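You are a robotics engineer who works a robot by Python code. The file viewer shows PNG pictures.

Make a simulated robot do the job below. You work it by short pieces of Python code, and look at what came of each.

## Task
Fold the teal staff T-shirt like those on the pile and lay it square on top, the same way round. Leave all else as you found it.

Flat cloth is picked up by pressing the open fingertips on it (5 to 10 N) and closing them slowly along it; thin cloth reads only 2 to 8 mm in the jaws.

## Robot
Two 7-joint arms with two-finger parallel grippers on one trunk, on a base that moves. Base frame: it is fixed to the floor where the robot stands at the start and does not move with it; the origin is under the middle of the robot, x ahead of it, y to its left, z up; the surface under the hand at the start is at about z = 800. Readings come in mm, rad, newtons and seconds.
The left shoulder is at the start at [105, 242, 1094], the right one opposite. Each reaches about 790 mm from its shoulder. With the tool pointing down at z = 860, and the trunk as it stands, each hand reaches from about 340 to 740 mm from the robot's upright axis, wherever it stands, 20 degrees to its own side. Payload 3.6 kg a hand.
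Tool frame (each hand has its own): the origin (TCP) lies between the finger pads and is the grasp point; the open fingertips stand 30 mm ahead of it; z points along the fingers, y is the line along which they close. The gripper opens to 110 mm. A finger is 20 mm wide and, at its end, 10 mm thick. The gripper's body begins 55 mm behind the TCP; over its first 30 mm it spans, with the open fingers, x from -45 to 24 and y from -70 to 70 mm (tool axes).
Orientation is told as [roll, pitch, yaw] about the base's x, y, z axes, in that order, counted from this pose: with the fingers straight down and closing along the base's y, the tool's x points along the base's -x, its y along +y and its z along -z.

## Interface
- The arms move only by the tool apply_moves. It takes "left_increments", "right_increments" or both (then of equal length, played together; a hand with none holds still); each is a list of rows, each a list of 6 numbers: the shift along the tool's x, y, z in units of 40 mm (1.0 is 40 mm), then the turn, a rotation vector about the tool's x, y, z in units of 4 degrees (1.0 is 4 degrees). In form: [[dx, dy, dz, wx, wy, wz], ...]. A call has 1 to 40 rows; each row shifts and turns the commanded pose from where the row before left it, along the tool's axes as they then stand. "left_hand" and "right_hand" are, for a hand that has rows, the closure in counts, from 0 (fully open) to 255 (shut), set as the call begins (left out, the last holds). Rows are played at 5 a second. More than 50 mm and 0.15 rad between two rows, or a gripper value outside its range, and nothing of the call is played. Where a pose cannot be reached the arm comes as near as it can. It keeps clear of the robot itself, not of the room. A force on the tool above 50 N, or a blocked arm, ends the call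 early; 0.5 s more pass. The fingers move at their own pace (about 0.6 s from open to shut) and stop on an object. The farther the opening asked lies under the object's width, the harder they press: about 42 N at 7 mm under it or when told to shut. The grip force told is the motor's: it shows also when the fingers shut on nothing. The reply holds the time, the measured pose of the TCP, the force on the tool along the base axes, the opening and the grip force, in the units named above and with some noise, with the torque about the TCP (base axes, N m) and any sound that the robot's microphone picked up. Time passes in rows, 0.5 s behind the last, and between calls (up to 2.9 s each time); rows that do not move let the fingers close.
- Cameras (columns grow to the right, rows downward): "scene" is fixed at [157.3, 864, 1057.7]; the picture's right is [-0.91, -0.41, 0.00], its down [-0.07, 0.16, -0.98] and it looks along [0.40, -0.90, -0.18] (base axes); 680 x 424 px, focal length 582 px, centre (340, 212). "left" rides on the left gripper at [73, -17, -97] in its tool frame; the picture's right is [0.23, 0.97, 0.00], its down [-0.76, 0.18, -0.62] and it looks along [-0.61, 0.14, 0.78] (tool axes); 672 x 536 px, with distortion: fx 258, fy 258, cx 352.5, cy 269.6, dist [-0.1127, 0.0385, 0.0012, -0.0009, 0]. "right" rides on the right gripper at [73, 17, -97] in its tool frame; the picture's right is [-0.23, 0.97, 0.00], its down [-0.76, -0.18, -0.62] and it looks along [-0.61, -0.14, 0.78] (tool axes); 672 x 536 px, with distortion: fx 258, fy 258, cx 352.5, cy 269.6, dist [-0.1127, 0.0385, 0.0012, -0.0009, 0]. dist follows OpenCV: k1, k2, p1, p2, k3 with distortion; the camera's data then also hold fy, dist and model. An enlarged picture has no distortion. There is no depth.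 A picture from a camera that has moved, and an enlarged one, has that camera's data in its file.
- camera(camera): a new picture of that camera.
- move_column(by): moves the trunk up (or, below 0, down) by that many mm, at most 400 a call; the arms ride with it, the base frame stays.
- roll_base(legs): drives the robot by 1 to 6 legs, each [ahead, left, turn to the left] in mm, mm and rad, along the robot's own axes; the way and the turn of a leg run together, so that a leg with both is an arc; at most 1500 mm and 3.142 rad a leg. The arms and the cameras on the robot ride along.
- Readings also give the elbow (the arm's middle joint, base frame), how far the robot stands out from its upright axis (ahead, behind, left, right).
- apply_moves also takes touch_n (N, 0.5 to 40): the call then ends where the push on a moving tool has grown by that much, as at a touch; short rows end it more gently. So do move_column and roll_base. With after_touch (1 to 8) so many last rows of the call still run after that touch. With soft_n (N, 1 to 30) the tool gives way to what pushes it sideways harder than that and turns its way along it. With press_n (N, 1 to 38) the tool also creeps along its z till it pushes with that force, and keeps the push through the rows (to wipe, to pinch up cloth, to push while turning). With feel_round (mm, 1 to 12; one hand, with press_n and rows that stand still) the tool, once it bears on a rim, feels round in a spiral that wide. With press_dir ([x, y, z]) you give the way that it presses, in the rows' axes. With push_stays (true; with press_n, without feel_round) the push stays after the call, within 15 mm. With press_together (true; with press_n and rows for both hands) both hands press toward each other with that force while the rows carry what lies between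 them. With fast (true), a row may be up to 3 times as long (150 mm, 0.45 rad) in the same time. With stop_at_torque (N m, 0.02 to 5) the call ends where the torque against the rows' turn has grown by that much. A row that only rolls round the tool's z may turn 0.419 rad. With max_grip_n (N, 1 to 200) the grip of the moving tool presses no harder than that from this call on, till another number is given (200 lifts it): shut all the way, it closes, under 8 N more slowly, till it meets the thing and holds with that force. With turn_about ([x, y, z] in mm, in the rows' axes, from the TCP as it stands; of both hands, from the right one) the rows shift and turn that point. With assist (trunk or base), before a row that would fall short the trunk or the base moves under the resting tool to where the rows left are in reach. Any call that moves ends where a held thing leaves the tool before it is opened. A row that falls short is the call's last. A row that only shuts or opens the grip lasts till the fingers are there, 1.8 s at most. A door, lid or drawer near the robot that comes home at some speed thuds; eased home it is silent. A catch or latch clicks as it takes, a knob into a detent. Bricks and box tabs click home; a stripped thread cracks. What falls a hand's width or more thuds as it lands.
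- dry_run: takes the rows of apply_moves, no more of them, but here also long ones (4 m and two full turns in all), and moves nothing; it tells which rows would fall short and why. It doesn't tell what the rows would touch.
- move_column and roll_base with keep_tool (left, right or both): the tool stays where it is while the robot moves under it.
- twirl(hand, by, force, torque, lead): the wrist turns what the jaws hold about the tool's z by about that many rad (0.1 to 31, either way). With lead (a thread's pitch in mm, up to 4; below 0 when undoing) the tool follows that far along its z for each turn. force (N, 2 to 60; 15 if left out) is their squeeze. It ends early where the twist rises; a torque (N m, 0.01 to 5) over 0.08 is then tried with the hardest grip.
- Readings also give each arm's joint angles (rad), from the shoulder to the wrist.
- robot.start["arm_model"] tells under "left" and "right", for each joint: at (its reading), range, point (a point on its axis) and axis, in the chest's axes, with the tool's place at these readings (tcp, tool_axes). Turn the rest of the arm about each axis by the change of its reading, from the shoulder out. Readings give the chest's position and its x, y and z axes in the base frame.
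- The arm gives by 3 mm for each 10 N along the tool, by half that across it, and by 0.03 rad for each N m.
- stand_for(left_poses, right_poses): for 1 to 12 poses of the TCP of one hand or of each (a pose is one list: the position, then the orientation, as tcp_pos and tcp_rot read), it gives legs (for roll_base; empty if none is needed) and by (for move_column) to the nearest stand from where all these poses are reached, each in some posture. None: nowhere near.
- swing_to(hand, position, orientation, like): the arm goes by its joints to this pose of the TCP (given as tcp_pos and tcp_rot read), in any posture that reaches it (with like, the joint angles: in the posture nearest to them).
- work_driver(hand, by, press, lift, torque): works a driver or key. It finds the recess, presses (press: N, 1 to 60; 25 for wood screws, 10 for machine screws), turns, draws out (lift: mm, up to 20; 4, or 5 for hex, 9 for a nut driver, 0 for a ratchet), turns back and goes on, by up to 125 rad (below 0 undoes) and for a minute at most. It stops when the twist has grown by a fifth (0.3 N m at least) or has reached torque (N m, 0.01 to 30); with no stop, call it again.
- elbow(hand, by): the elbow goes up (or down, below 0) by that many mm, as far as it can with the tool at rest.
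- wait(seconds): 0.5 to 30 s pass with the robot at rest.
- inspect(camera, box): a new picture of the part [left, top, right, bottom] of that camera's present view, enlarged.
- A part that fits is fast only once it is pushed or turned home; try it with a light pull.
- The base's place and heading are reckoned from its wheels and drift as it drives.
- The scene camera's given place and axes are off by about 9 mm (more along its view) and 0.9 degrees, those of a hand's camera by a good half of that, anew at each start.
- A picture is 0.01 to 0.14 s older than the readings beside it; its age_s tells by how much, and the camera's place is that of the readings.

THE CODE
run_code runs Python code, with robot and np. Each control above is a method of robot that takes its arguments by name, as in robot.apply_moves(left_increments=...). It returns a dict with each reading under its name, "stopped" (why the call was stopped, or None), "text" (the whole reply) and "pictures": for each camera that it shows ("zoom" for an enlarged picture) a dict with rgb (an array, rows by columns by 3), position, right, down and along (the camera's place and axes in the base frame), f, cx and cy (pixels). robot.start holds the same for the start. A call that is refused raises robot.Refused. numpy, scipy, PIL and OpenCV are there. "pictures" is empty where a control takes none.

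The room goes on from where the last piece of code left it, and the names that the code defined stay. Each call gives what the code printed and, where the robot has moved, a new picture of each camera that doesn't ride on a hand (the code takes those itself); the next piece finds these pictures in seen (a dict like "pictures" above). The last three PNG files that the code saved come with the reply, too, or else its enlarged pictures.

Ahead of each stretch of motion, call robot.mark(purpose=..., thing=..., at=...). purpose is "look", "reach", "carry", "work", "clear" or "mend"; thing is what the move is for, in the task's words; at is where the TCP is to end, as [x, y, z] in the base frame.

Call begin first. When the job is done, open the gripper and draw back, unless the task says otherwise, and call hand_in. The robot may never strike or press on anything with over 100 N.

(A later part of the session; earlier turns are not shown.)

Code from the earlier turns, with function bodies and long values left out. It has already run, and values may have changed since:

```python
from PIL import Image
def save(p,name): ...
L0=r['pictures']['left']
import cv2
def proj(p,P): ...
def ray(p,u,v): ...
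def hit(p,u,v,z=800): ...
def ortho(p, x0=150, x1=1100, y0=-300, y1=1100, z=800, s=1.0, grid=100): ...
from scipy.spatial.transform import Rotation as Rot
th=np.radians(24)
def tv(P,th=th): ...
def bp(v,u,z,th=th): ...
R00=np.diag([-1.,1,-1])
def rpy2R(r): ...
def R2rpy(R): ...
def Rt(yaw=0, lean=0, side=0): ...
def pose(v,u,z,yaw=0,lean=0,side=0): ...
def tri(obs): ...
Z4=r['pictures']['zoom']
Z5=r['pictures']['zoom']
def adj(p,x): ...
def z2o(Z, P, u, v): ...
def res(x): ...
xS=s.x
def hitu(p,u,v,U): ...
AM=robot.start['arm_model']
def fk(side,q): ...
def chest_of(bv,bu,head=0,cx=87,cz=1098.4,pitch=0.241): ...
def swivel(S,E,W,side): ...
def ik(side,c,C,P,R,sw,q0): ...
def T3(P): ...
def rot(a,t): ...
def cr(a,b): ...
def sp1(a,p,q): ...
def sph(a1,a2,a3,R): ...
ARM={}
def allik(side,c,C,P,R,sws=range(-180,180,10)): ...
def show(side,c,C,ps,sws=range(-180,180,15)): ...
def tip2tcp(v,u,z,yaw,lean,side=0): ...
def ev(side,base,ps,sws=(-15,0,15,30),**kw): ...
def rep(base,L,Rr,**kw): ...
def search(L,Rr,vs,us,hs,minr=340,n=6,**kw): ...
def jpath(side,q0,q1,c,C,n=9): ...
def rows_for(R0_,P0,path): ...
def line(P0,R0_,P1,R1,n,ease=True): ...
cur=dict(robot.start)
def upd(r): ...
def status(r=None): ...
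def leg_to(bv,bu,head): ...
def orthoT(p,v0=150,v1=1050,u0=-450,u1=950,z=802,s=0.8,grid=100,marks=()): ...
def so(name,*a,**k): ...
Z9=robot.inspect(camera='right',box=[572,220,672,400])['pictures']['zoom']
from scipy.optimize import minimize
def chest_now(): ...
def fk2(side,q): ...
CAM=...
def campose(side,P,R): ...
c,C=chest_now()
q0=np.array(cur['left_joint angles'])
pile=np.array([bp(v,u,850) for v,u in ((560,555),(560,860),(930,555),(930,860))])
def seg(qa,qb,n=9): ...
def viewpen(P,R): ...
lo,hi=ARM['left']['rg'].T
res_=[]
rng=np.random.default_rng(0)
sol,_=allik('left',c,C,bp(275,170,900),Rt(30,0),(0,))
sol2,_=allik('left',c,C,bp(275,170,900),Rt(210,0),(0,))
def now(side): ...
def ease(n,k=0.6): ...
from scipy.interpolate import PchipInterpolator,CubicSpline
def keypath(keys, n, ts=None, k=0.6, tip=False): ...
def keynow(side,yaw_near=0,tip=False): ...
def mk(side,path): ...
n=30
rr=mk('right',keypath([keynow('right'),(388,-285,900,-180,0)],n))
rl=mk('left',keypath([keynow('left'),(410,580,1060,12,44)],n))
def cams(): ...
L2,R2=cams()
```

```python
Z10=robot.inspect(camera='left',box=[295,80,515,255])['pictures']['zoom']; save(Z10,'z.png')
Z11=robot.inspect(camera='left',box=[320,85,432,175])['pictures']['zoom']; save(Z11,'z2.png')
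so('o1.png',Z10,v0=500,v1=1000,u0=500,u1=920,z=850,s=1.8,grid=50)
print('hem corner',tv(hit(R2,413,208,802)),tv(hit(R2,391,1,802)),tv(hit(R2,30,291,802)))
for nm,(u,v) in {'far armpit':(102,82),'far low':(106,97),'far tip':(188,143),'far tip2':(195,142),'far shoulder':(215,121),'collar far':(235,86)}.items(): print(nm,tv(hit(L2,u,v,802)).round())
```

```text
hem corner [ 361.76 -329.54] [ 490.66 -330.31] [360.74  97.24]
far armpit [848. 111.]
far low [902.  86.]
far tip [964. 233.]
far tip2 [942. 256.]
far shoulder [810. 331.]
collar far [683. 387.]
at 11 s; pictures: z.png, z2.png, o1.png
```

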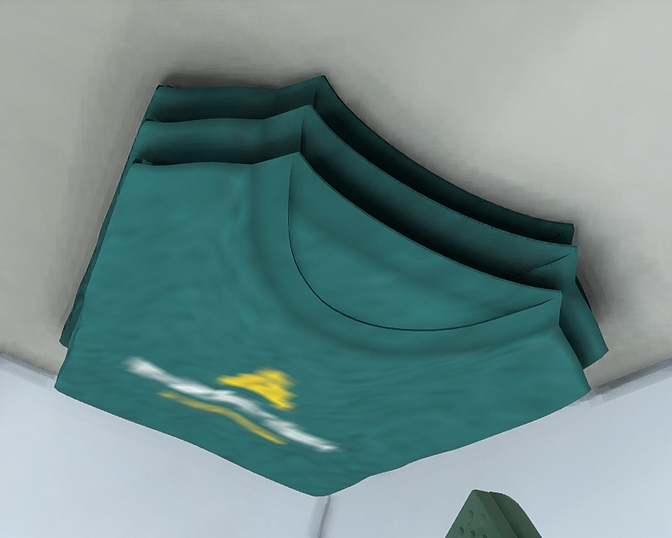

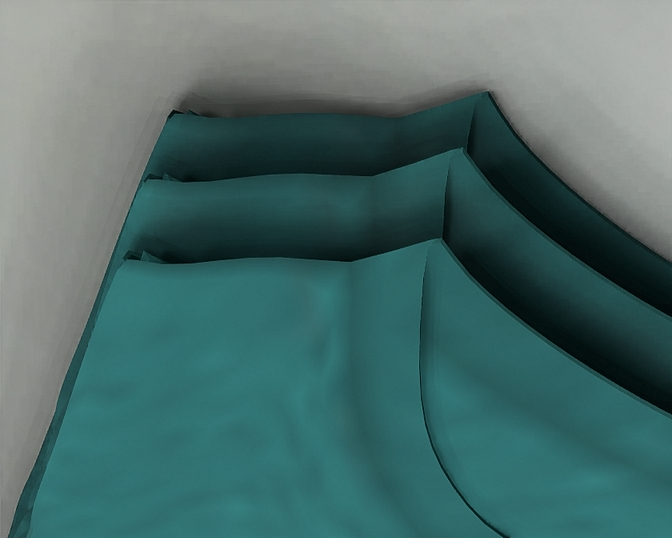

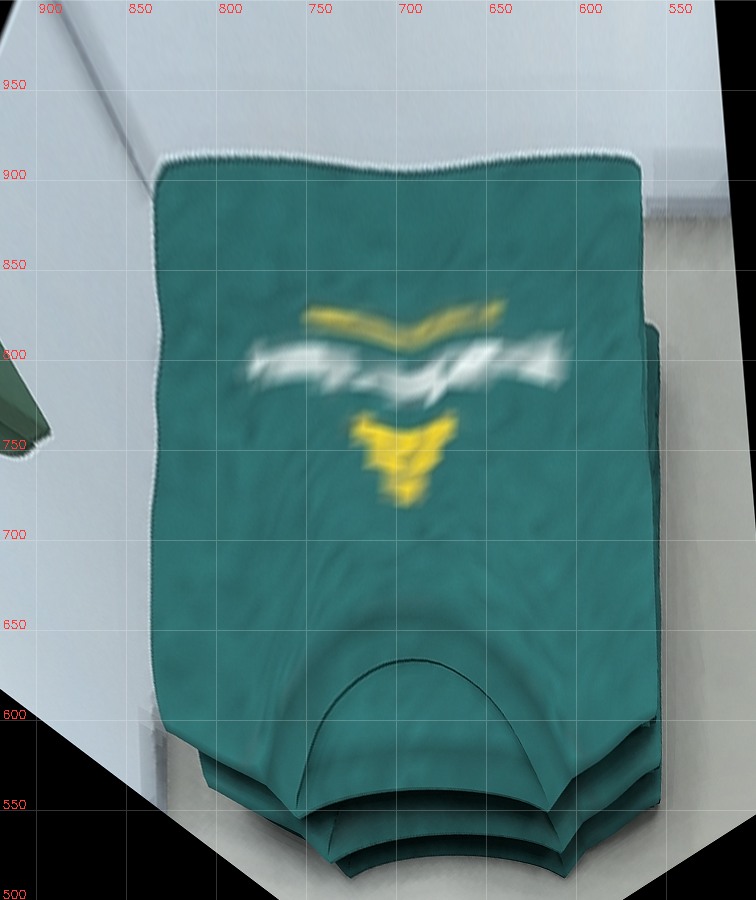

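```python
for nm,o in {'collar top':[(Z5,590,131),(Z11,440,239),(Z9,672,135)][:2],'collar mid':[(Z5,511,92),(Z11,462,148)],'collar bot':[(Z5,447,81),(Z11,488,92)],'corner top':[(Z5,218,372),(Z11,128,254)],'corner bot':[(Z5,120,303),(Z11,172,111)],'logo white':[(Z4,165,345),(Z10,128,362)],'logo yellow':[(Z4,363,274),(Z10,218,378)],'logo line':[(Z4,220,381),(Z10,160,394)],'shirt collar far':[(L0,441,262),(L2,235,86)]}.items():
    X,e=tri(o); print(nm,T3(X),np.round(e,1))
for z in (835,845,855):
    print(z,[tv(hit(Z10,u,v,z)).round().tolist() for u,v in ((298,152),(560,292),(135,162),(592,391),(55,388),(321,496))])
print('bottom',[tv(hit(Z10,u,v,806)).round().tolist() for u,v in ((324,75),(574,226),(160,86),(608,350),(61,342))])
```

```text
collar top [564. 621. 840.] [2.6 2.6]
collar mid [559. 618. 821.] [2.7 2.7]
collar bot [561. 621. 801.] [2.6 2.6]
corner top [615. 558. 841.] [2.1 2.1]
corner bot [611. 556. 802.] [2.4 2.4]
logo white [804. 607. 852.] [3.5 3.5]
logo yellow [775. 670. 850.] [4.4 4.4]
logo line [839. 644. 850.] [2.9 2.9]
shirt collar far [690. 386. 800.] [2.4 2.4]
835 [[566.0, 620.0], [562.0, 768.0], [621.0, 557.0], [615.0, 848.0], [948.0, 567.0], [941.0, 852.0]]
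845 [[555.0, 617.0], [551.0, 759.0], [608.0, 557.0], [602.0, 836.0], [922.0, 566.0], [915.0, 839.0]]
855 [[544.0, 614.0], [541.0, 750.0], [595.0, 556.0], [589.0, 824.0], [895.0, 565.0], [889.0, 827.0]]
bottom [[554.0, 618.0], [554.0, 761.0], [603.0, 556.0], [614.0, 853.0], [915.0, 558.0]]
at 11 s; pictures: none, as the robot has not moved
```

```python
def both(side,base,ps,**kw):
    c,C=chest_of(*base,**kw); P,R=tip2tcp(*ps); sol,d=allik(side,c,C,P,R,range(-45,61,15))
    s_=f'{side} {base} {ps} d {d:.0f} '
    for sg in (1,-1):
        so_=[s for s in sol if s[1][5]*sg>0 and s[1][0]>0]
        if so_:
            b=max(so_,key=lambda s:s[2]); s_+=f'\n      sw {b[0]} q {b[1]} mg {b[2]:.2f} el {T3(b[3])}'
        else: s_+='\n      none'
    print(s_)
for base,ps in (((-144,246,0),(275,165,800,30,0)),((-60,220,-10),(469,165,830,-30,-25)),((30,170,-10),(765,165,800,-30,30)),((-210,200,5),(381,165,835,30,40)),((-30,130,-60),(520,-305,800,-90,0,-30)),((-100,250,0),(520,330,830,-90,0,-30)),((-100,250,40),(310,320,800,90,0,-30)),((30,400,25),(590,810,870,0,45))):
    both('left',base,ps)
```

```text
left (-144, 246, 0) (275, 165, 800, 30, 0) d 456 
      sw 0 q [ 1.69 -0.02 -1.69  1.62 -2.24  1.76 -1.51] mg 0.38 el [ 271.  452. 1054.]
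      sw 15 q [ 1.87 -0.06 -1.87  1.62  2.06 -1.51  2.63] mg 0.34 el [ 272.  442. 1105.]
left (-60, 220, -10) (469, 165, 830, -30, -25) d 553 
      sw -30 q [ 1.47  0.09 -1.12  1.01 -2.72  2.54  2.68] mg 0.15 el [ 381.  389. 1001.]
      sw -15 q [ 1.58  0.13 -1.36  1.01  2.5  -2.29  1.39] mg 0.36 el [ 390.  398. 1029.]
left (30, 170, -10) (765, 165, 800, -30, 30) d 539 
      sw 30 q [ 1.9   0.2  -2.14  1.12 -2.08  1.06 -2.65] mg 0.35 el [ 489.  372. 1106.]
      sw 0 q [ 1.64  0.28 -1.62  1.12  1.37 -1.38  1.04] mg 0.68 el [ 485.  394. 1040.]
left (-210, 200, 5) (381, 165, 835, 30, 40) d 472 
      sw 30 q [ 2.   -0.12 -2.07  1.54 -2.5   1.32 -1.15] mg 0.29 el [ 183.  415. 1138.]
      sw -15 q [ 1.49 -0.   -1.51  1.54  1.14 -1.84  2.54] mg 0.40 el [173. 447. 998.]
left (-30, 130, -60) (520, -305, 800, -90, 0, -30) d 468 
      sw -30 q [ 1.07  0.75 -0.77  1.56 -2.54  1.49  2.73] mg 0.27 el [500.  90. 946.]
      sw -45 q [ 0.94  0.61 -0.5   1.56  1.39 -1.69  0.42] mg 0.95 el [471.  78. 908.]
left (-100, 250, 0) (520, 330, 830, -90, 0, -30) d 522 
      sw 0 q [ 1.68  0.5  -1.59  1.24 -1.61  1.32  1.83] mg 0.90 el [ 291.  614. 1055.]
      sw -30 q [ 1.37  0.42 -1.01  1.24  2.   -1.72 -0.37] mg 0.82 el [279. 595. 981.]
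left (-100, 250, 40) (310, 320, 800, 90, 0, -30) d 501 
      sw -15 q [ 1.48 -0.17 -1.55  1.38 -1.94  1.42 -1.21] mg 0.24 el [ 97. 626. 997.]
      sw -15 q [ 1.48 -0.17 -1.55  1.38  2.01 -1.42  2.75] mg 0.24 el [ 97. 626. 997.]
left (30, 400, 25) (590, 810, 870, 0, 45) d 441 
      sw 15 q [ 1.91  0.68 -1.93  1.69 -2.38  0.78 -2.4 ] mg 0.49 el [ 186.  931. 1110.]
      sw -45 q [ 1.06  0.47 -0.68  1.69  1.11 -1.52  0.74] mg 0.82 el [174. 871. 914.]
at 11 s; pictures: none, as the robot has not moved
```

```python
c,C=chest_now()
tp=pose(273,169,950,32,0)
sol,d=allik('left',c,C,tp[:3],rpy2R(tp[3:]),(10,)); qq=[s[1] for s in sol if s[1][5]<0 and s[1][0]>0][0]; print(qq)
robot.mark(purpose='reach',thing='teal staff T-shirt',at=tp[:3])
try:
    status(robot.swing_to(hand='left',position=tp[:3],orientation=tp[3:],like=[float(x) for x in qq]))
    L3,R3=cams()
except robot.Refused as e: print('refused',e)
```

```text
[ 2.01  0.04 -1.62  1.71  2.33 -1.81  2.8 ]
refused it found no way there; nothing moved
at 11 s; pictures: scene
```

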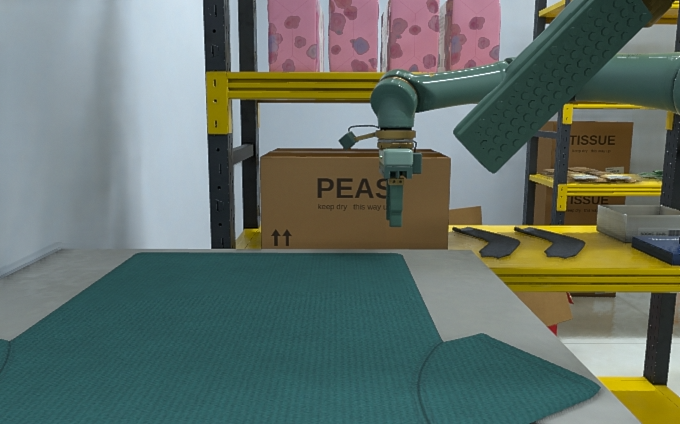

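```python
def fkv(side,Q):
    a=ARM[side]; n=len(Q); R=np.tile(np.eye(3),(n,1,1)); t=np.zeros((n,3)); J=[]
    for i in range(7):
        p=a['P'][i]; J.append(R@p+t); ax=a['A'][i]; K=np.array([[0,-ax[2],ax[1]],[ax[2],0,-ax[0]],[-ax[1],ax[0],0]]); d=(Q[:,i]-a['at'][i])[:,None,None]
        Ri=np.eye(3)+np.sin(d)*K+(1-np.cos(d))*(K@K); t=np.einsum('nij,nj->ni',R,p-Ri@p)+t; R=R@Ri
    return R@np.array(AM[side]['tcp'])+t,R@a['Rt0'],J
TM=Rot.from_euler('z',-th).as_matrix()
def chain(qs,n=13):
    ts=np.linspace(0,1,n)[:,None]; Q=np.concatenate([a+(b-a)*ts for a,b in zip(qs,qs[1:])])
    p,R,J=fkv('left',Q); f=lambda X:(c+X@C.T)@TM.T
    P=f(p); Rw=TM@C@R; pen=0
    for X,rad in ((P+30*Rw[:,:,2],70),(P+Rw@np.array([73,-17,-97.]),40),(f(J[3]),70),(f(J[5]),70)):
        pen+=(np.maximum(0,X[:,1]+rad-800)**2).sum()+(np.minimum(np.maximum(0,X[:,0]+rad-190),np.maximum(0,840+rad-X[:,2]))**2).sum()+(np.maximum(0,250+rad-np.hypot(X[:,0]+144,X[:,1]-246))**2).sum()
        pen+=(np.maximum(0,rad+50-np.linalg.norm(X-[495,725,1058],axis=1))**2).sum()
    devs=[];L=0
    for k in range(len(qs)-1):
        Ps=P[k*n:(k+1)*n]; Rs=Rw[k*n:(k+1)*n]; d=Ps[-1]-Ps[0]; s=np.clip((Ps-Ps[0])@d/(d@d+1),0,1); dv=np.linalg.norm(Ps-Ps[0]-s[:,None]*d,axis=1)
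        devs.append(dv.max()); pen+=(np.maximum(0,dv-165)**2).sum()+(np.maximum(0,min(Ps[0,2],Ps[-1,2])-25-Ps[:,2])**2).sum()
        L+=np.linalg.norm(np.diff(Ps,axis=0),axis=1).sum()+100*np.linalg.norm(np.diff(Rs,axis=0),axis=(1,2)).sum()/1.414+60*np.linalg.norm(qs[k+1]-qs[k])
    return L,pen,devs,P,Rw,f(J[3])
q0=np.array(cur['left_joint angles']); out=[]
ends=[s[1] for yw in (32,-148) for s in allik('left',c,C,bp(273,169,930),Rt(yw,0),(5,))[0] if s[1][0]>0]
for qe in ends:
  for nv in (1,2):
    best=None
    for k in range(4):
        x0=np.concatenate([q0+(qe-q0)*(j+1)/(nv+1) for j in range(nv)]).reshape(nv,7); x0[:,0]=1.3; x0[:,3]=rng.uniform(0.5,1.5); x0[:,4:]+=rng.normal(0,1,(nv,3))*(k>0)
        f=lambda x:(lambda r:r[0]+0.3*r[1])(chain([q0,*x.reshape(nv,7),qe]))
        s=minimize(f,np.clip(x0,lo+0.15,hi-0.15).ravel(),bounds=list(zip(lo+0.15,hi-0.15))*nv,method='L-BFGS-B',options=dict(maxiter=80))
        if best is None or s.fun<best.fun: best=s
    r=chain([q0,*best.x.reshape(nv,7),qe]); out.append((qe,best.x.reshape(nv,7)))
    print(len(out)-1,qe,nv,'L',round(r[0]),'pen',round(r[1]),np.round(r[2]),best.x,[r[3][13*(j+1)].round() for j in range(nv)])
```

```text
0 [ 1.92  0.04 -1.59  1.72  2.27 -1.87  2.84] 1 L 3024 pen 64621 [232. 259.] [ 0.64 -0.25 -1.12  1.43  0.44  2.71  1.42] [array([327., 255., 889.])]
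1 [ 1.92  0.04 -1.59  1.72  2.27 -1.87  2.84] 2 L 2258 pen 477 [151.  68.  65.] [ 1.6  -0.25  2.42  0.18  1.26 -1.06  1.84  1.34 -0.24 -0.67  1.24  1.7  -2.65  2.74] [array([ 698.,  376., 1025.]), array([430., 168., 939.])]
2 [ 1.92  0.04 -1.59  1.72 -2.06  1.87 -1.49] 1 L 2761 pen 837 [173. 178.] [ 2.34 -0.25  1.89  0.18 -2.71  2.71 -0.95] [array([ 344.,  436., 1489.])]
3 [ 1.92  0.04 -1.59  1.72 -2.06  1.87 -1.49] 2 L 1824 pen 450 [89. 79. 63.] [ 2.09 -0.25  0.84  2.24 -0.48  2.71  0.01  1.37  0.81 -0.12  2.24 -1.42  2.71 -1.66] [array([ 102.,  613., 1136.]), array([  93.,  495., 1143.])]
4 [ 1.92  0.04 -1.59  1.72  2.27 -1.87 -0.3 ] 1 L 3372 pen 1526 [182. 185.] [ 2.57 -0.16  2.42  0.18  0.34 -0.43  0.89] [array([ 537.,  370., 1625.])]
5 [ 1.92  0.04 -1.59  1.72  2.27 -1.87 -0.3 ] 2 L 2405 pen 511 [115.  75.  90.] [ 1.66 -0.25  2.42  0.18  1.86 -1.14  1.07  1.15 -0.24 -0.26  0.68  2.71 -2.31  0.25] [array([ 691.,  456., 1036.]), array([384., 145., 955.])]
6 [ 1.92  0.04 -1.59  1.72 -2.06  1.87  1.65] 1 L 2635 pen 3832 [187. 195.] [ 1.46 -0.25  1.24  0.18 -2.71  2.71  0.67] [array([ 494.,  330., 1089.])]
7 [ 1.92  0.04 -1.59  1.72 -2.06  1.87  1.65] 2 L 1954 pen 438 [103.  86.  48.] [ 1.87 -0.25  0.59  2.23 -0.29  2.71  1.27  1.33  0.69 -0.3   2.13 -1.47  2.71  1.  ] [array([ 129.,  628., 1149.]), array([ 129.,  466., 1136.])]
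at 11 s; pictures: none, as the robot has not moved
```

```python
qe,V=out[1]
f=lambda x:(lambda r:r[0]+0.3*r[1])(chain([q0,*x.reshape(2,7),qe]))
s=minimize(f,V.ravel(),bounds=list(zip(lo+0.15,hi-0.2))*2,method='L-BFGS-B',options=dict(maxiter=300)); V=s.x.reshape(2,7); print(V)
r=chain([q0,*V,qe]); print(r[:3])
for i in range(0,39,2): print(r[3][i].round(),'z',r[4][i][:,2].round(2),'x',r[4][i][:,0].round(2),'elbow',r[5][i].round())
```

```text
[[ 1.59 -0.25  2.37  0.18  1.18 -0.93  1.83]
 [ 1.34 -0.25 -0.66  1.22  1.57 -2.58  2.74]]
(np.float64(2280.888163372576), np.float64(476.55889025671996), [np.float64(154.93616209209557), np.float64(66.02433373519075), np.float64(70.7695596610752)])
[ 410.  578. 1062.] z [ 0.69  0.   -0.72] x [-0.71 -0.2  -0.68] elbow [ 131.  369. 1337.]
[ 489.  610. 1046.] z [ 0.65  0.22 -0.72] x [-0.76  0.12 -0.64] elbow [ 181.  377. 1299.]
[ 574.  618. 1037.] z [ 0.7   0.39 -0.6 ] x [-0.72  0.42 -0.56] elbow [ 221.  385. 1251.]
[ 654.  592. 1030.] z [ 0.81  0.45 -0.39] x [-0.59  0.67 -0.45] elbow [ 251.  393. 1195.]
[ 711.  532. 1021.] z [ 0.92  0.37 -0.13] x [-0.39  0.85 -0.35] elbow [ 268.  401. 1134.]
[ 732.  450. 1012.] z [0.97 0.2  0.15] x [-0.16  0.95 -0.26] elbow [ 271.  410. 1069.]
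[ 706.  362. 1006.] z [0.91 0.01 0.42] x [ 0.08  0.98 -0.18] elbow [ 261.  418. 1006.]
[ 697.  369. 1006.] z [ 0.86 -0.11  0.5 ] x [0.09 0.99 0.06] elbow [ 262.  423. 1005.]
[ 673.  365. 1025.] z [ 0.71 -0.45  0.55] x [0.11 0.83 0.54] elbow [ 263.  427. 1006.]
[ 637.  330. 1045.] z [ 0.49 -0.8   0.34] x [0.07 0.43 0.9 ] elbow [ 263.  424. 1007.]
[ 589.  274. 1043.] z [ 0.25 -0.96 -0.09] x [-0.06 -0.11  0.99] elbow [ 261.  414. 1006.]
[ 532.  220. 1013.] z [ 0.09 -0.8  -0.59] x [-0.3  -0.59  0.75] elbow [ 255.  401. 1000.]
[472. 183. 965.] z [ 0.1  -0.37 -0.92] x [-0.57 -0.78  0.25] elbow [247. 387. 988.]
[443. 170. 939.] z [ 0.18 -0.13 -0.97] x [-0.68 -0.73 -0.04] elbow [242. 381. 979.]
[422. 144. 969.] z [ 0.23 -0.18 -0.96] x [-0.74 -0.67 -0.05] elbow [ 254.  392. 1002.]
[393. 125. 983.] z [ 0.24 -0.21 -0.95] x [-0.79 -0.61 -0.06] elbow [ 263.  404. 1026.]
[361. 117. 983.] z [ 0.21 -0.2  -0.96] x [-0.83 -0.55 -0.07] elbow [ 271.  416. 1050.]
[328. 122. 970.] z [ 0.16 -0.16 -0.97] x [-0.86 -0.51 -0.05] elbow [ 276.  430. 1075.]
[299. 140. 951.] z [ 0.09 -0.09 -0.99] x [-0.87 -0.5  -0.03] elbow [ 278.  444. 1100.]
[273. 169. 930.] z [-0. -0. -1.] x [-0.85 -0.53 -0.  ] elbow [ 278.  458. 1126.]
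at 11 s; pictures: none, as the robot has not moved
```

```python
l2=lo+0.15; l2[3]=0.5
s=minimize(f,np.clip(V,l2,hi-0.2).ravel(),bounds=list(zip(l2,hi-0.2))*2,method='L-BFGS-B',options=dict(maxiter=300)); V=s.x.reshape(2,7); print(V)
r=chain([q0,*V,qe]); print(r[:3]); print(r[3][::3].round())
def swing(side,q):
    c,C=chest_now(); p,R,J=fk2(side,q)
    return robot.swing_to(hand=side,position=[float(x) for x in c+C@p],orientation=[float(x) for x in R2rpy(C@R)],like=[float(x) for x in q])
if r[1]<2000:
    robot.mark(purpose='reach',thing='teal staff T-shirt',at=bp(273,169,880))
    try:
        status(swing('left',V[0])); L3=robot.camera(camera='left')['pictures']['left']; save(L3,'l0.png')
        status(swing('left',V[1])); L4=robot.camera(camera='left')['pictures']['left']; save(L4,'l.png')
    except robot.Refused as e: print('refused',e)
```

```text
[[ 1.68 -0.25  2.37  0.5   0.84 -0.65  1.91]
 [ 1.2  -0.25 -0.55  1.38  1.22 -2.71  2.8 ]]
(np.float64(2396.998660904767), np.float64(487.7755974406157), [np.float64(125.67312714147005), np.float64(96.95614877991696), np.float64(93.46757949767888)])
[[ 410.  578. 1062.]
 [ 502.  622. 1023.]
 [ 607.  622.  996.]
 [ 696.  554.  965.]
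 [ 722.  430.  928.]
 [ 707.  468.  966.]
 [ 664.  420. 1022.]
 [ 589.  321. 1007.]
 [ 499.  251.  953.]
 [ 461.  205.  958.]
 [ 415.  144.  991.]
 [ 355.  120.  982.]
 [ 301.  139.  951.]]
stopped: None
t 13.4 base [-144.  246.] -0.3 chest [ -54.  237. 1098.] pitch 13.8
left tcp [722.3 428.5 928.6] tip [752.2 429.  930.6] F [0.1, -0.2, 0.1] gap 109.9 grip 0.0 elbow [ 267.  415. 1032.] q [ 1.67 -0.27  2.29  0.52  0.89 -0.64  1.95]
right tcp [ 386.8 -284.2  900.5] tip [ 386.8 -284.1  870.5] F [0.3, 0.4, -0.4] gap 56.3 grip 0.1 elbow [ 101. -287. 1126.] q [ 2.15  1.18 -2.07  1.33 -1.92  1.71 -0.43]
stopped: None
t 18.2 base [-144.  246.] -0.3 chest [ -54.  237. 1099.] pitch 13.8
left tcp [468.5 231.6 937.7] tip [480.3 233.4 910.2] F [-0.2, -0.1, 0.2] gap 109.9 grip 0.1 elbow [248. 423. 965.] q [ 1.32 -0.11 -0.77  1.38  1.44 -2.61  2.93]
right tcp [ 386.9 -284.1  900.5] tip [ 387.  -284.   870.5] F [0.2, -0.2, -0.2] gap 56.3 grip 0.1 elbow [  97. -287. 1126.] q [ 2.15  1.18 -2.07  1.33 -1.92  1.71 -0.43]
at 18 s; pictures: scene, l0.png, l.png
```

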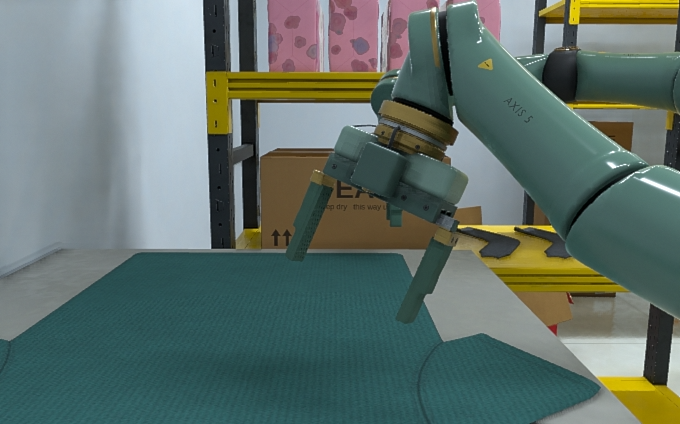

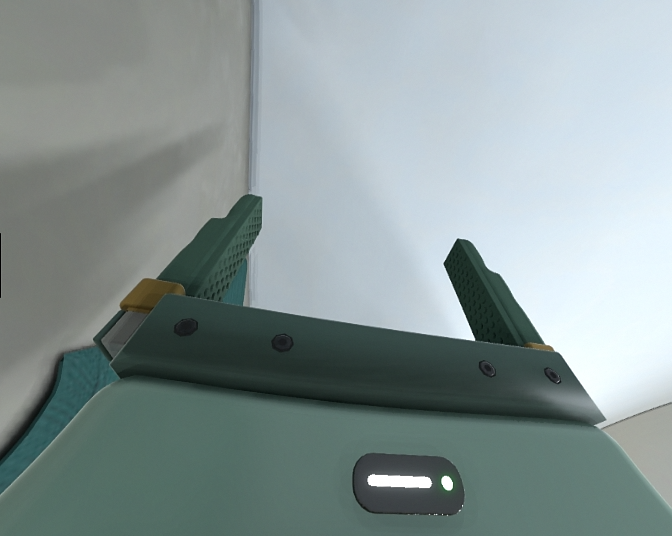

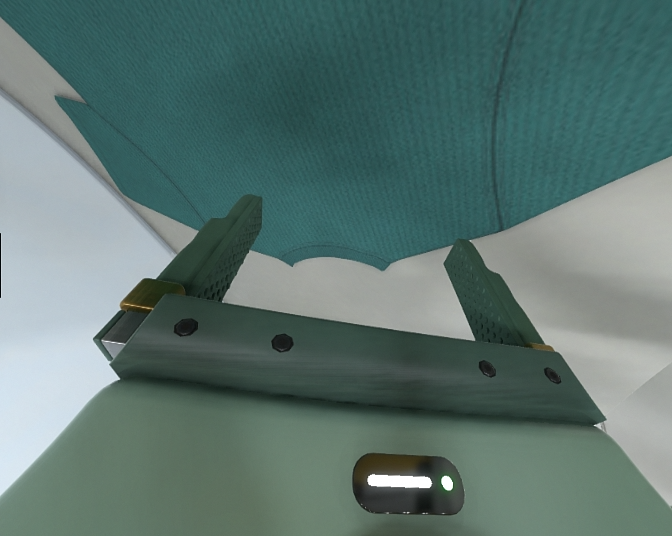

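```python
def go(L=None,R=None,dry=False,**kw):
    a={}
    if L is not None: a['left_increments']=mk('left',L)
    if R is not None: a['right_increments']=mk('right',R)
    t=robot.dry_run(**a)['text']
    if dry or t!='every row is in reach':
        print('DRY:',t); return None
    r=robot.apply_moves(**a,**kw); status(r); return r
print(keynow('left'),keynow('right',-180))
n=12
robot.mark(purpose='reach',thing='teal staff T-shirt',at=bp(273,169,850))
r=go(keypath([keynow('left'),(310,172,905,36,0),(273,169,850,32,0)],n),keypath([keynow('right',-180),(381,-283,850,-180,0)],n),left_hand=125)
if r: L5,R5=cams()
```

```text
(np.float64(468.4902779418794), np.float64(231.5679370593877), np.float64(937.7), np.float64(58.51065089937501), np.float64(23.134596719530446), np.float64(3.4377709218032697)) (np.float64(386.884334712033), np.float64(-284.1238313736241), np.float64(900.5), np.float64(-179.61533713428955), np.float64(0.17072948665168136), np.float64(0.17303744297661383))
left max step mm 24 deg 5.1
right max step mm 6 deg 0.1
stopped: None
left joints allow a turn about the tool's z of: [6.283, -0.175]|right joints allow a turn about the tool's z of: [3.316, -2.618]
t 21.2 base [-144.  246.] -0.3 chest [ -54.  237. 1099.] pitch 13.8
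left tcp [273.7 170.3 850.9] tip [273.6 170.2 820.9] F [0.2, 0.0, 0.4] gap 56.0 grip 0.1 elbow [ 271.  457. 1028.] q [ 1.59  0.04 -1.52  1.71  2.03 -2.    2.88]
right tcp [ 382.1 -285.   849. ] tip [ 382.2 -285.1  819. ] F [-0.3, 0.3, 0.1] gap 56.3 grip 0.1 elbow [  99. -288. 1109.] q [ 2.02  1.19 -2.06  1.35 -1.89  1.56 -0.34]
at 21 s; pictures: scene, l.png, r.png
```

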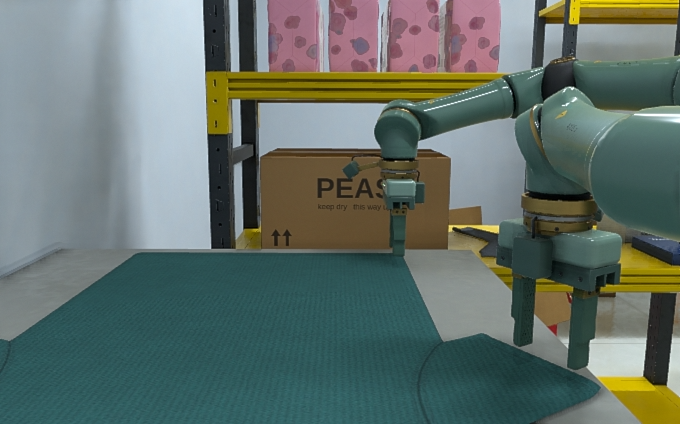

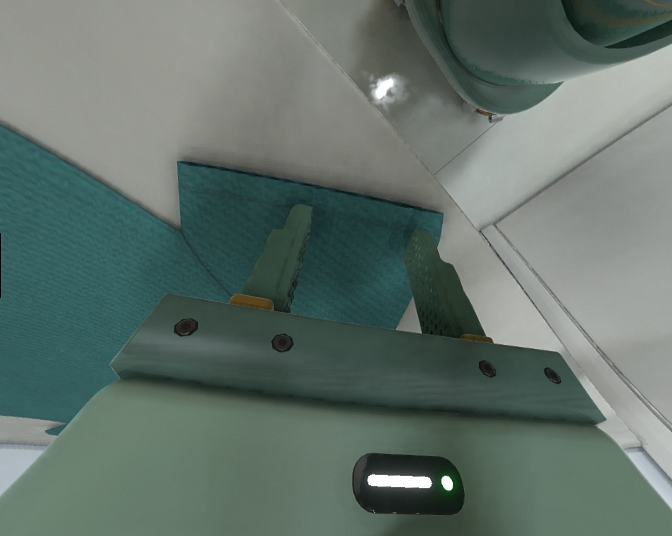

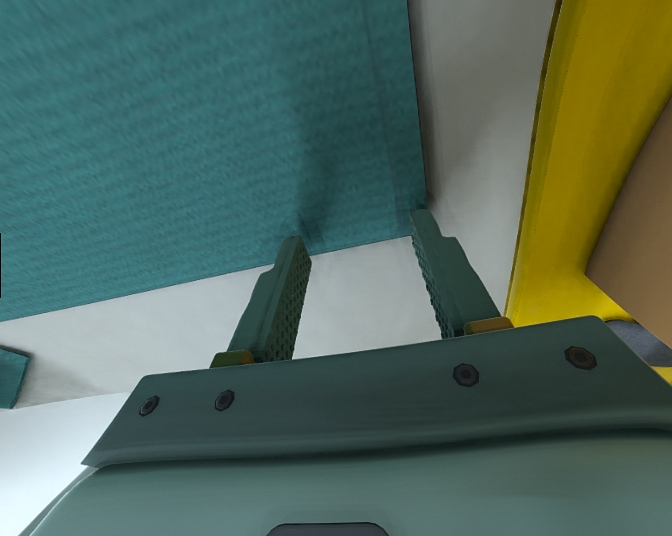

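```python
def finger_pts(side,dz=0,gap=None):
    P,R=now(side); g=(cur[side+'_finger_gap'] if gap is None else gap)/2; o=[]
    for sg in (1,-1): o.append(np.array([P+R@np.array([x,sg*y,30])+[0,0,dz] for x,y in ((10,g),(10,g+10),(-10,g+10),(-10,g))]))
    return o
def overlay(side,box,name,dzs):
    Z=robot.inspect(camera=side,box=box)['pictures']['zoom']; im=Z['rgb'].copy()
    for dz,col in zip(dzs,((255,0,0),(255,255,0))):
        for F in finger_pts(side,dz): cv2.polylines(im,[proj(Z,F).round().astype(np.int32)],True,col,1)
    Image.fromarray(im).save(name); return Z
Za=overlay('left',[240,140,480,300],'z.png',(0,-18)); Zb=overlay('right',[250,150,470,310],'z2.png',(0,-16))
for nm,(u,v) in {'low':(178,161),'tip':(443,212),'armpit':(181,231)}.items(): print(nm,tv(hit(L5,u,v,802)).round())
print(tv(hit(R5,411,237,802)),tv(hit(R5,1,321,802)),tv(hit(R5,426,190,802)))
```

```text
low [315.  73.]
tip [229. 206.]
armpit [358.  93.]
[ 361.07 -318.95] [362.52  47.96] [ 391.1  -331.03]
at 21 s; pictures: z.png, z2.png
```

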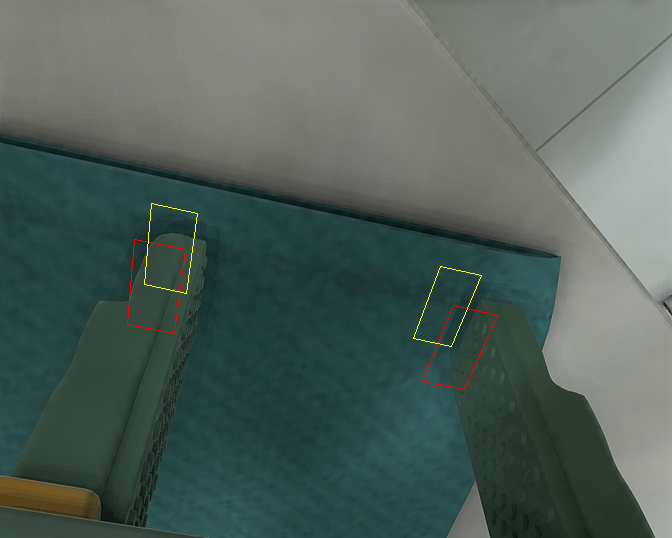

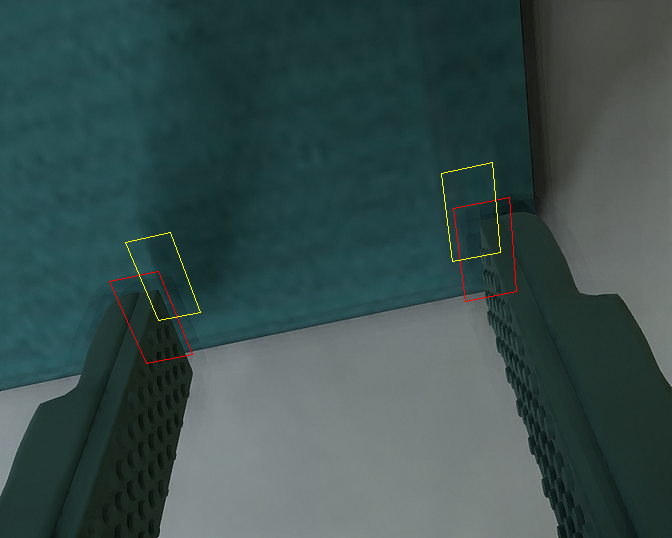

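```python
Z0=[0.]*6
robot.mark(purpose='reach',thing='teal staff T-shirt',at=bp(273,169,831))
status(robot.apply_moves(left_increments=[[0,0,0.15,0,0,0]]*2+[Z0]*5,right_increments=[[0,0,0.125,0,0,0]]*2+[Z0]*5,press_n=7))
```

```text
stopped: None
left joints allow a turn about the tool's z of: [6.109, -0.175]|right joints allow a turn about the tool's z of: [3.316, -2.618]
t 22.8 base [-144.  246.] -0.3 chest [ -56.  238. 1098.] pitch 13.7
left tcp [272.9 168.6 833.2] tip [272.8 168.6 803.2] F [-0.9, 0.9, 5.7] gap 56.0 grip 0.0 elbow [ 268.  460. 1017.] q [ 1.55  0.04 -1.54  1.69  1.97 -1.98  2.85]
right tcp [ 381.4 -283.6  832.6] tip [ 381.6 -283.7  802.6] F [0.2, -0.4, 7.4] gap 56.0 grip 0.2 elbow [ 104. -284. 1106.] q [ 1.97  1.18 -2.05  1.33 -1.87  1.5  -0.32]
at 23 s; pictures: scene
```

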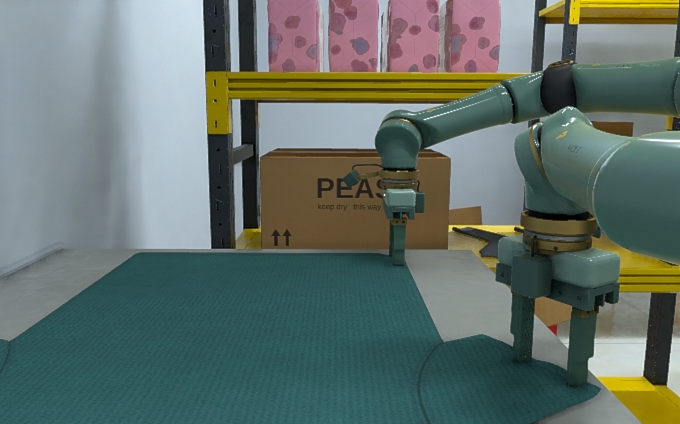

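```python
robot.mark(purpose='work',thing='teal staff T-shirt',at=bp(279,159,832))
status(robot.apply_moves(left_increments=[[0,-0.075,0,0,0,0]]*4+[Z0]*4,right_increments=[[0,-0.14,0,0,0,0]]*4+[Z0]*4,left_hand=255,right_hand=255,press_n=7,max_grip_n=30))
L6,R6=cams()
```

```text
stopped: None
left joints allow a turn about the tool's z of: [6.109, -0.175]|right joints allow a turn about the tool's z of: [3.316, -2.793]
t 24.8 base [-144.  246.] -0.3 chest [ -56.  238. 1098.] pitch 13.7
left tcp [278.9 159.1 832.6] tip [278.9 159.  802.6] F [0.7, -1.1, 8.3] gap 4.1 grip 41.7 elbow [ 266.  448. 1016.] q [ 1.55  0.01 -1.54  1.64  1.97 -1.97  2.83]
right tcp [ 382.5 -261.1  832.5] tip [ 382.5 -261.3  802.5] F [0.5, -0.6, 6.6] gap 3.4 grip 42.0 elbow [ 105. -285. 1105.] q [ 1.97  1.18 -2.04  1.4  -1.9   1.51 -0.24]
at 25 s; pictures: scene, l.png, r.png
```

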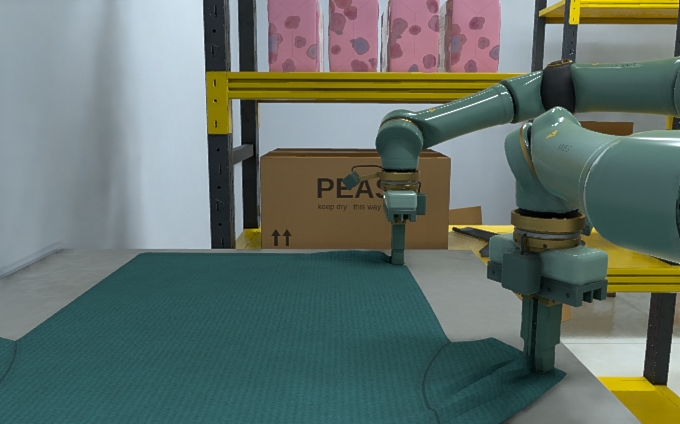

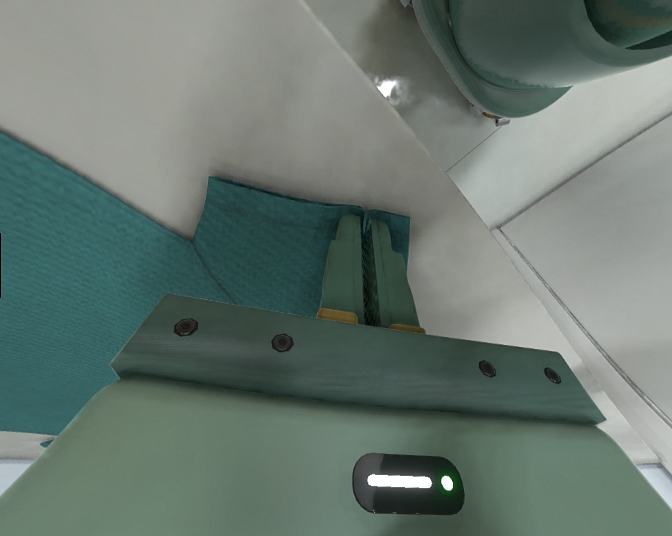

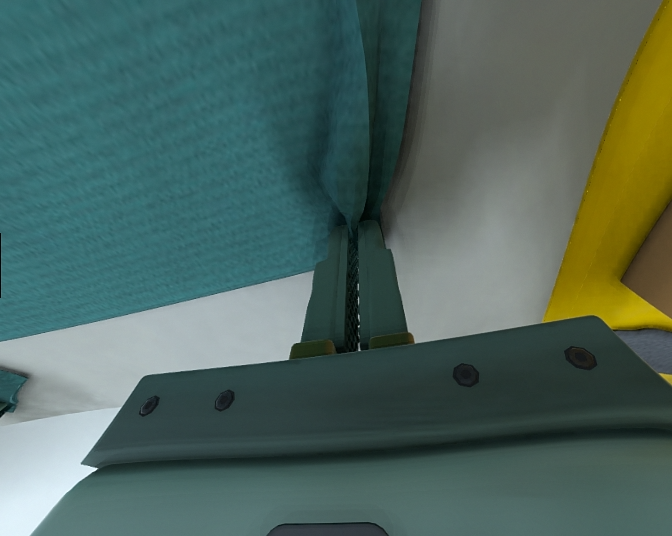

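```python
def zoom(cam,box,name):
    Z=robot.inspect(camera=cam,box=box)['pictures']['zoom']; save(Z,name); return Z
zoom('left',[300,170,440,280],'z.png'); zoom('right',[280,150,440,300],'z2.png'); zoom('scene',[400,280,620,424],'z3.png')
for nm,(u,v) in {'low':(209,177),'tip':(409,217),'armpit':(193,240)}.items(): print(nm,tv(hit(L6,u,v,802)).round())
```

```text
low [306.  83.]
tip [249. 173.]
armpit [348.  93.]
at 25 s; pictures: z.png, z2.png, z3.png
```

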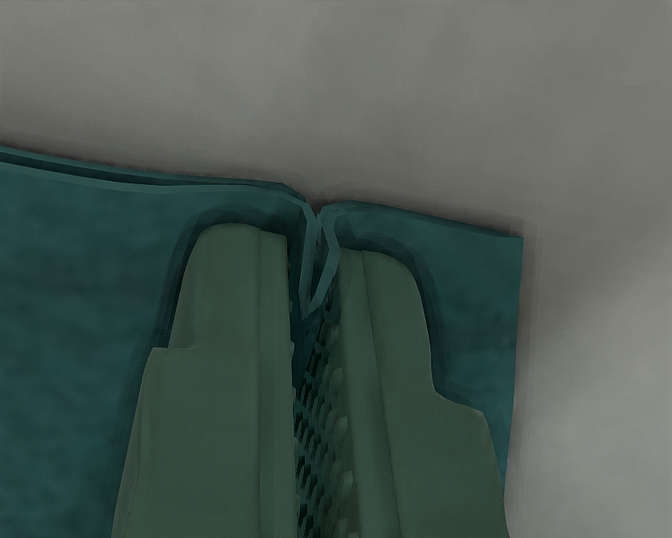

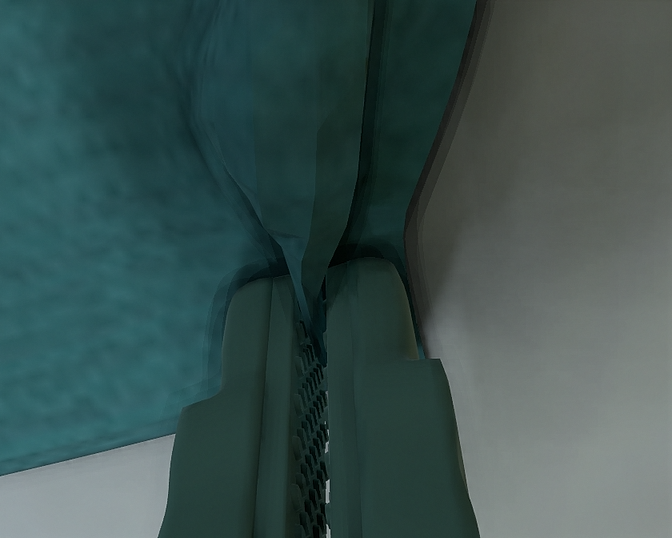

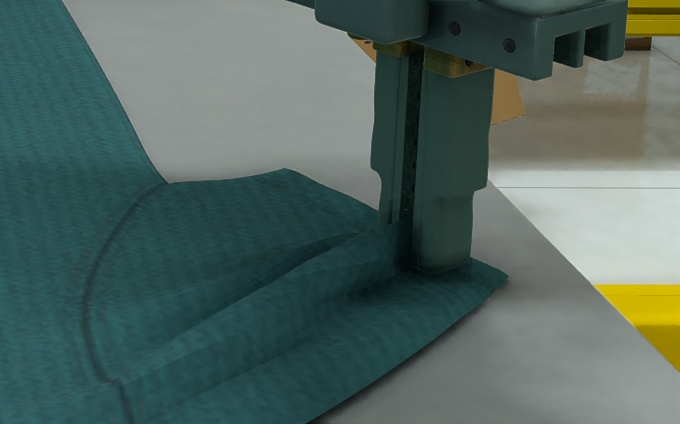

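```python
robot.mark(purpose='work',thing='teal staff T-shirt',at=bp(100,159,860))
status(robot.apply_moves(left_increments=[[0,0,-0.3,0,0,0]]*3,right_increments=[[0,0,-0.22,0,0,0]]*3))
status(robot.roll_base(legs=[[-180,0,0]]))
L7,R7=cams()
```

```text
stopped: None
left joints allow a turn about the tool's z of: [6.283, -1.047]|right joints allow a turn about the tool's z of: [3.316, -2.618]
t 25.9 base [-144.  246.] -0.3 chest [ -54.  236. 1099.] pitch 13.8
left tcp [279.7 160.5 865. ] tip [279.6 160.4 835. ] F [0.3, -0.3, 0.1] gap 4.3 grip 26.6 elbow [ 274.  450. 1042.] q [ 1.64  0.01 -1.52  1.66  2.07 -1.99  2.86]
right tcp [ 380.6 -260.9  855. ] tip [ 380.6 -261.2  825. ] F [-0.3, 0.0, -0.4] gap 3.6 grip 26.4 elbow [ 100. -287. 1112.] q [ 2.03  1.19 -2.04  1.43 -1.93  1.58 -0.27]
stopped: None
t 27.5 base [-329.  241.] -0.5 chest [-241.  238. 1099.] pitch 13.9
left tcp [ 91.8 161.7 865.2] tip [ 91.7 161.6 835.2] F [0.4, 0.7, -1.3] gap 4.3 grip 26.2 elbow [  84.  452. 1045.] q [ 1.64  0.01 -1.52  1.66  2.07 -1.99  2.86]
right tcp [ 194.7 -261.3  853.6] tip [ 194.6 -261.4  823.6] F [0.4, -0.2, -0.6] gap 3.6 grip 25.8 elbow [ -87. -283. 1111.] q [ 2.03  1.19 -2.04  1.42 -1.92  1.58 -0.27]
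at 28 s; pictures: scene, l.png, r.png
```

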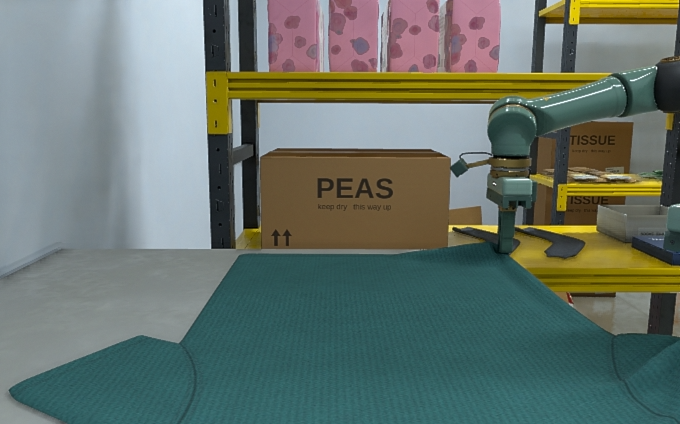

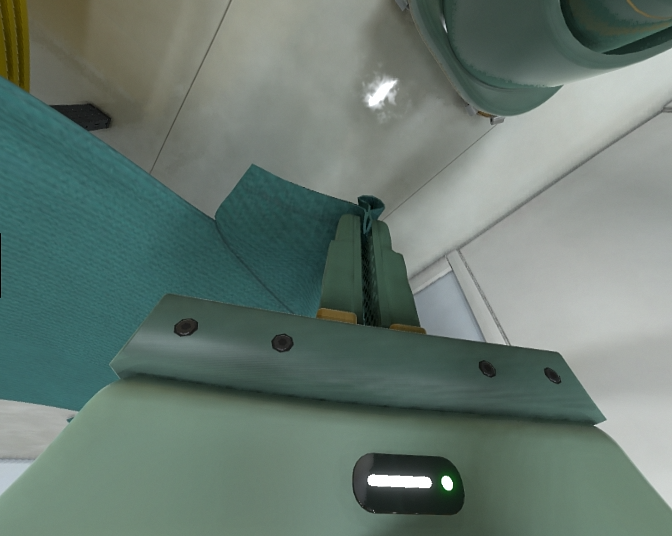

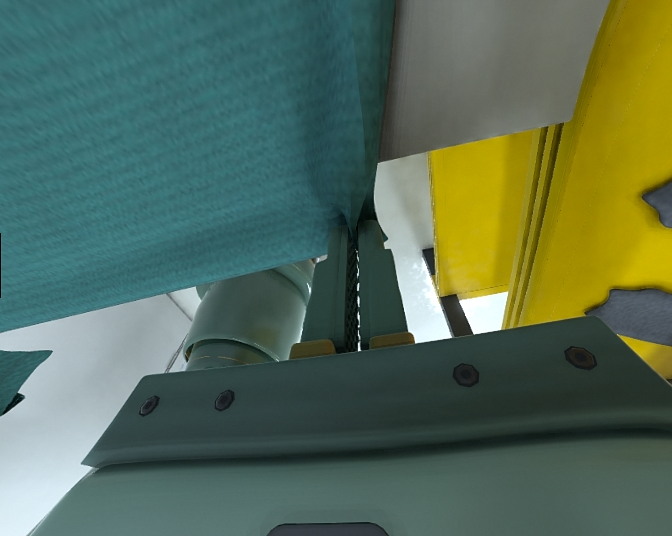

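```python
def sc(): 
    p=robot.camera(camera='scene')['pictures']['scene']; return adj(p,xS)
S=sc()
for nm,(u,v) in {'hem far':(239,254.5),'armpit far':(181,343),'low far':(140,335),'tip far':(9,391),'armpit near':(613,335)}.items(): print(nm,tv(hit(S,u,v,803)).round())
print('table edge R',tv(hit(R7,379,162,800)),tv(hit(R7,570,122,800)),'hem',tv(hit(R7,395,1,803)))
print('table edge L6',tv(hit(L6,299,1,800)),tv(hit(L6,490,228,800)),'L5',tv(hit(L5,279,1,800)),tv(hit(L5,480,229,800)))
print('far side L7',tv(hit(L7,1,399,803)),tv(hit(L7,75,411,803)))
P,R=now('right'); print(proj(S,P+30*R[:,2]),proj(S,P+R@np.array([73,17,-97])))
Zs=adj(zoom('scene',[440,190,560,265],'z.png'),xS); print(proj(Zs,P+R@np.array([10,-12,30])),proj(Zs,P+R@np.array([-10,-12,30])))
so('o1.png',S,v0=100,v1=900,u0=-450,u1=450,z=803,s=1)
```

```text
hem far [ 670. -309.]
armpit far [665. 100.]
low far [719.  78.]
tip far [793. 216.]
armpit near [163.  68.]
table edge R [ 221.02 -284.33] [ 220.37 -392.58] hem [ 287.57 -303.3 ]
table edge L6 [222.96  75.63] [219.79 212.88] L5 [221.97  76.9 ] [218.4  235.31]
far side L7 [634.79   9.52] [635.71  85.16]
[508.58 251.43] [467.45 177.08]
[366.31 356.73] [432.55 357.14]
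at 28 s; pictures: z.png, o1.png
```

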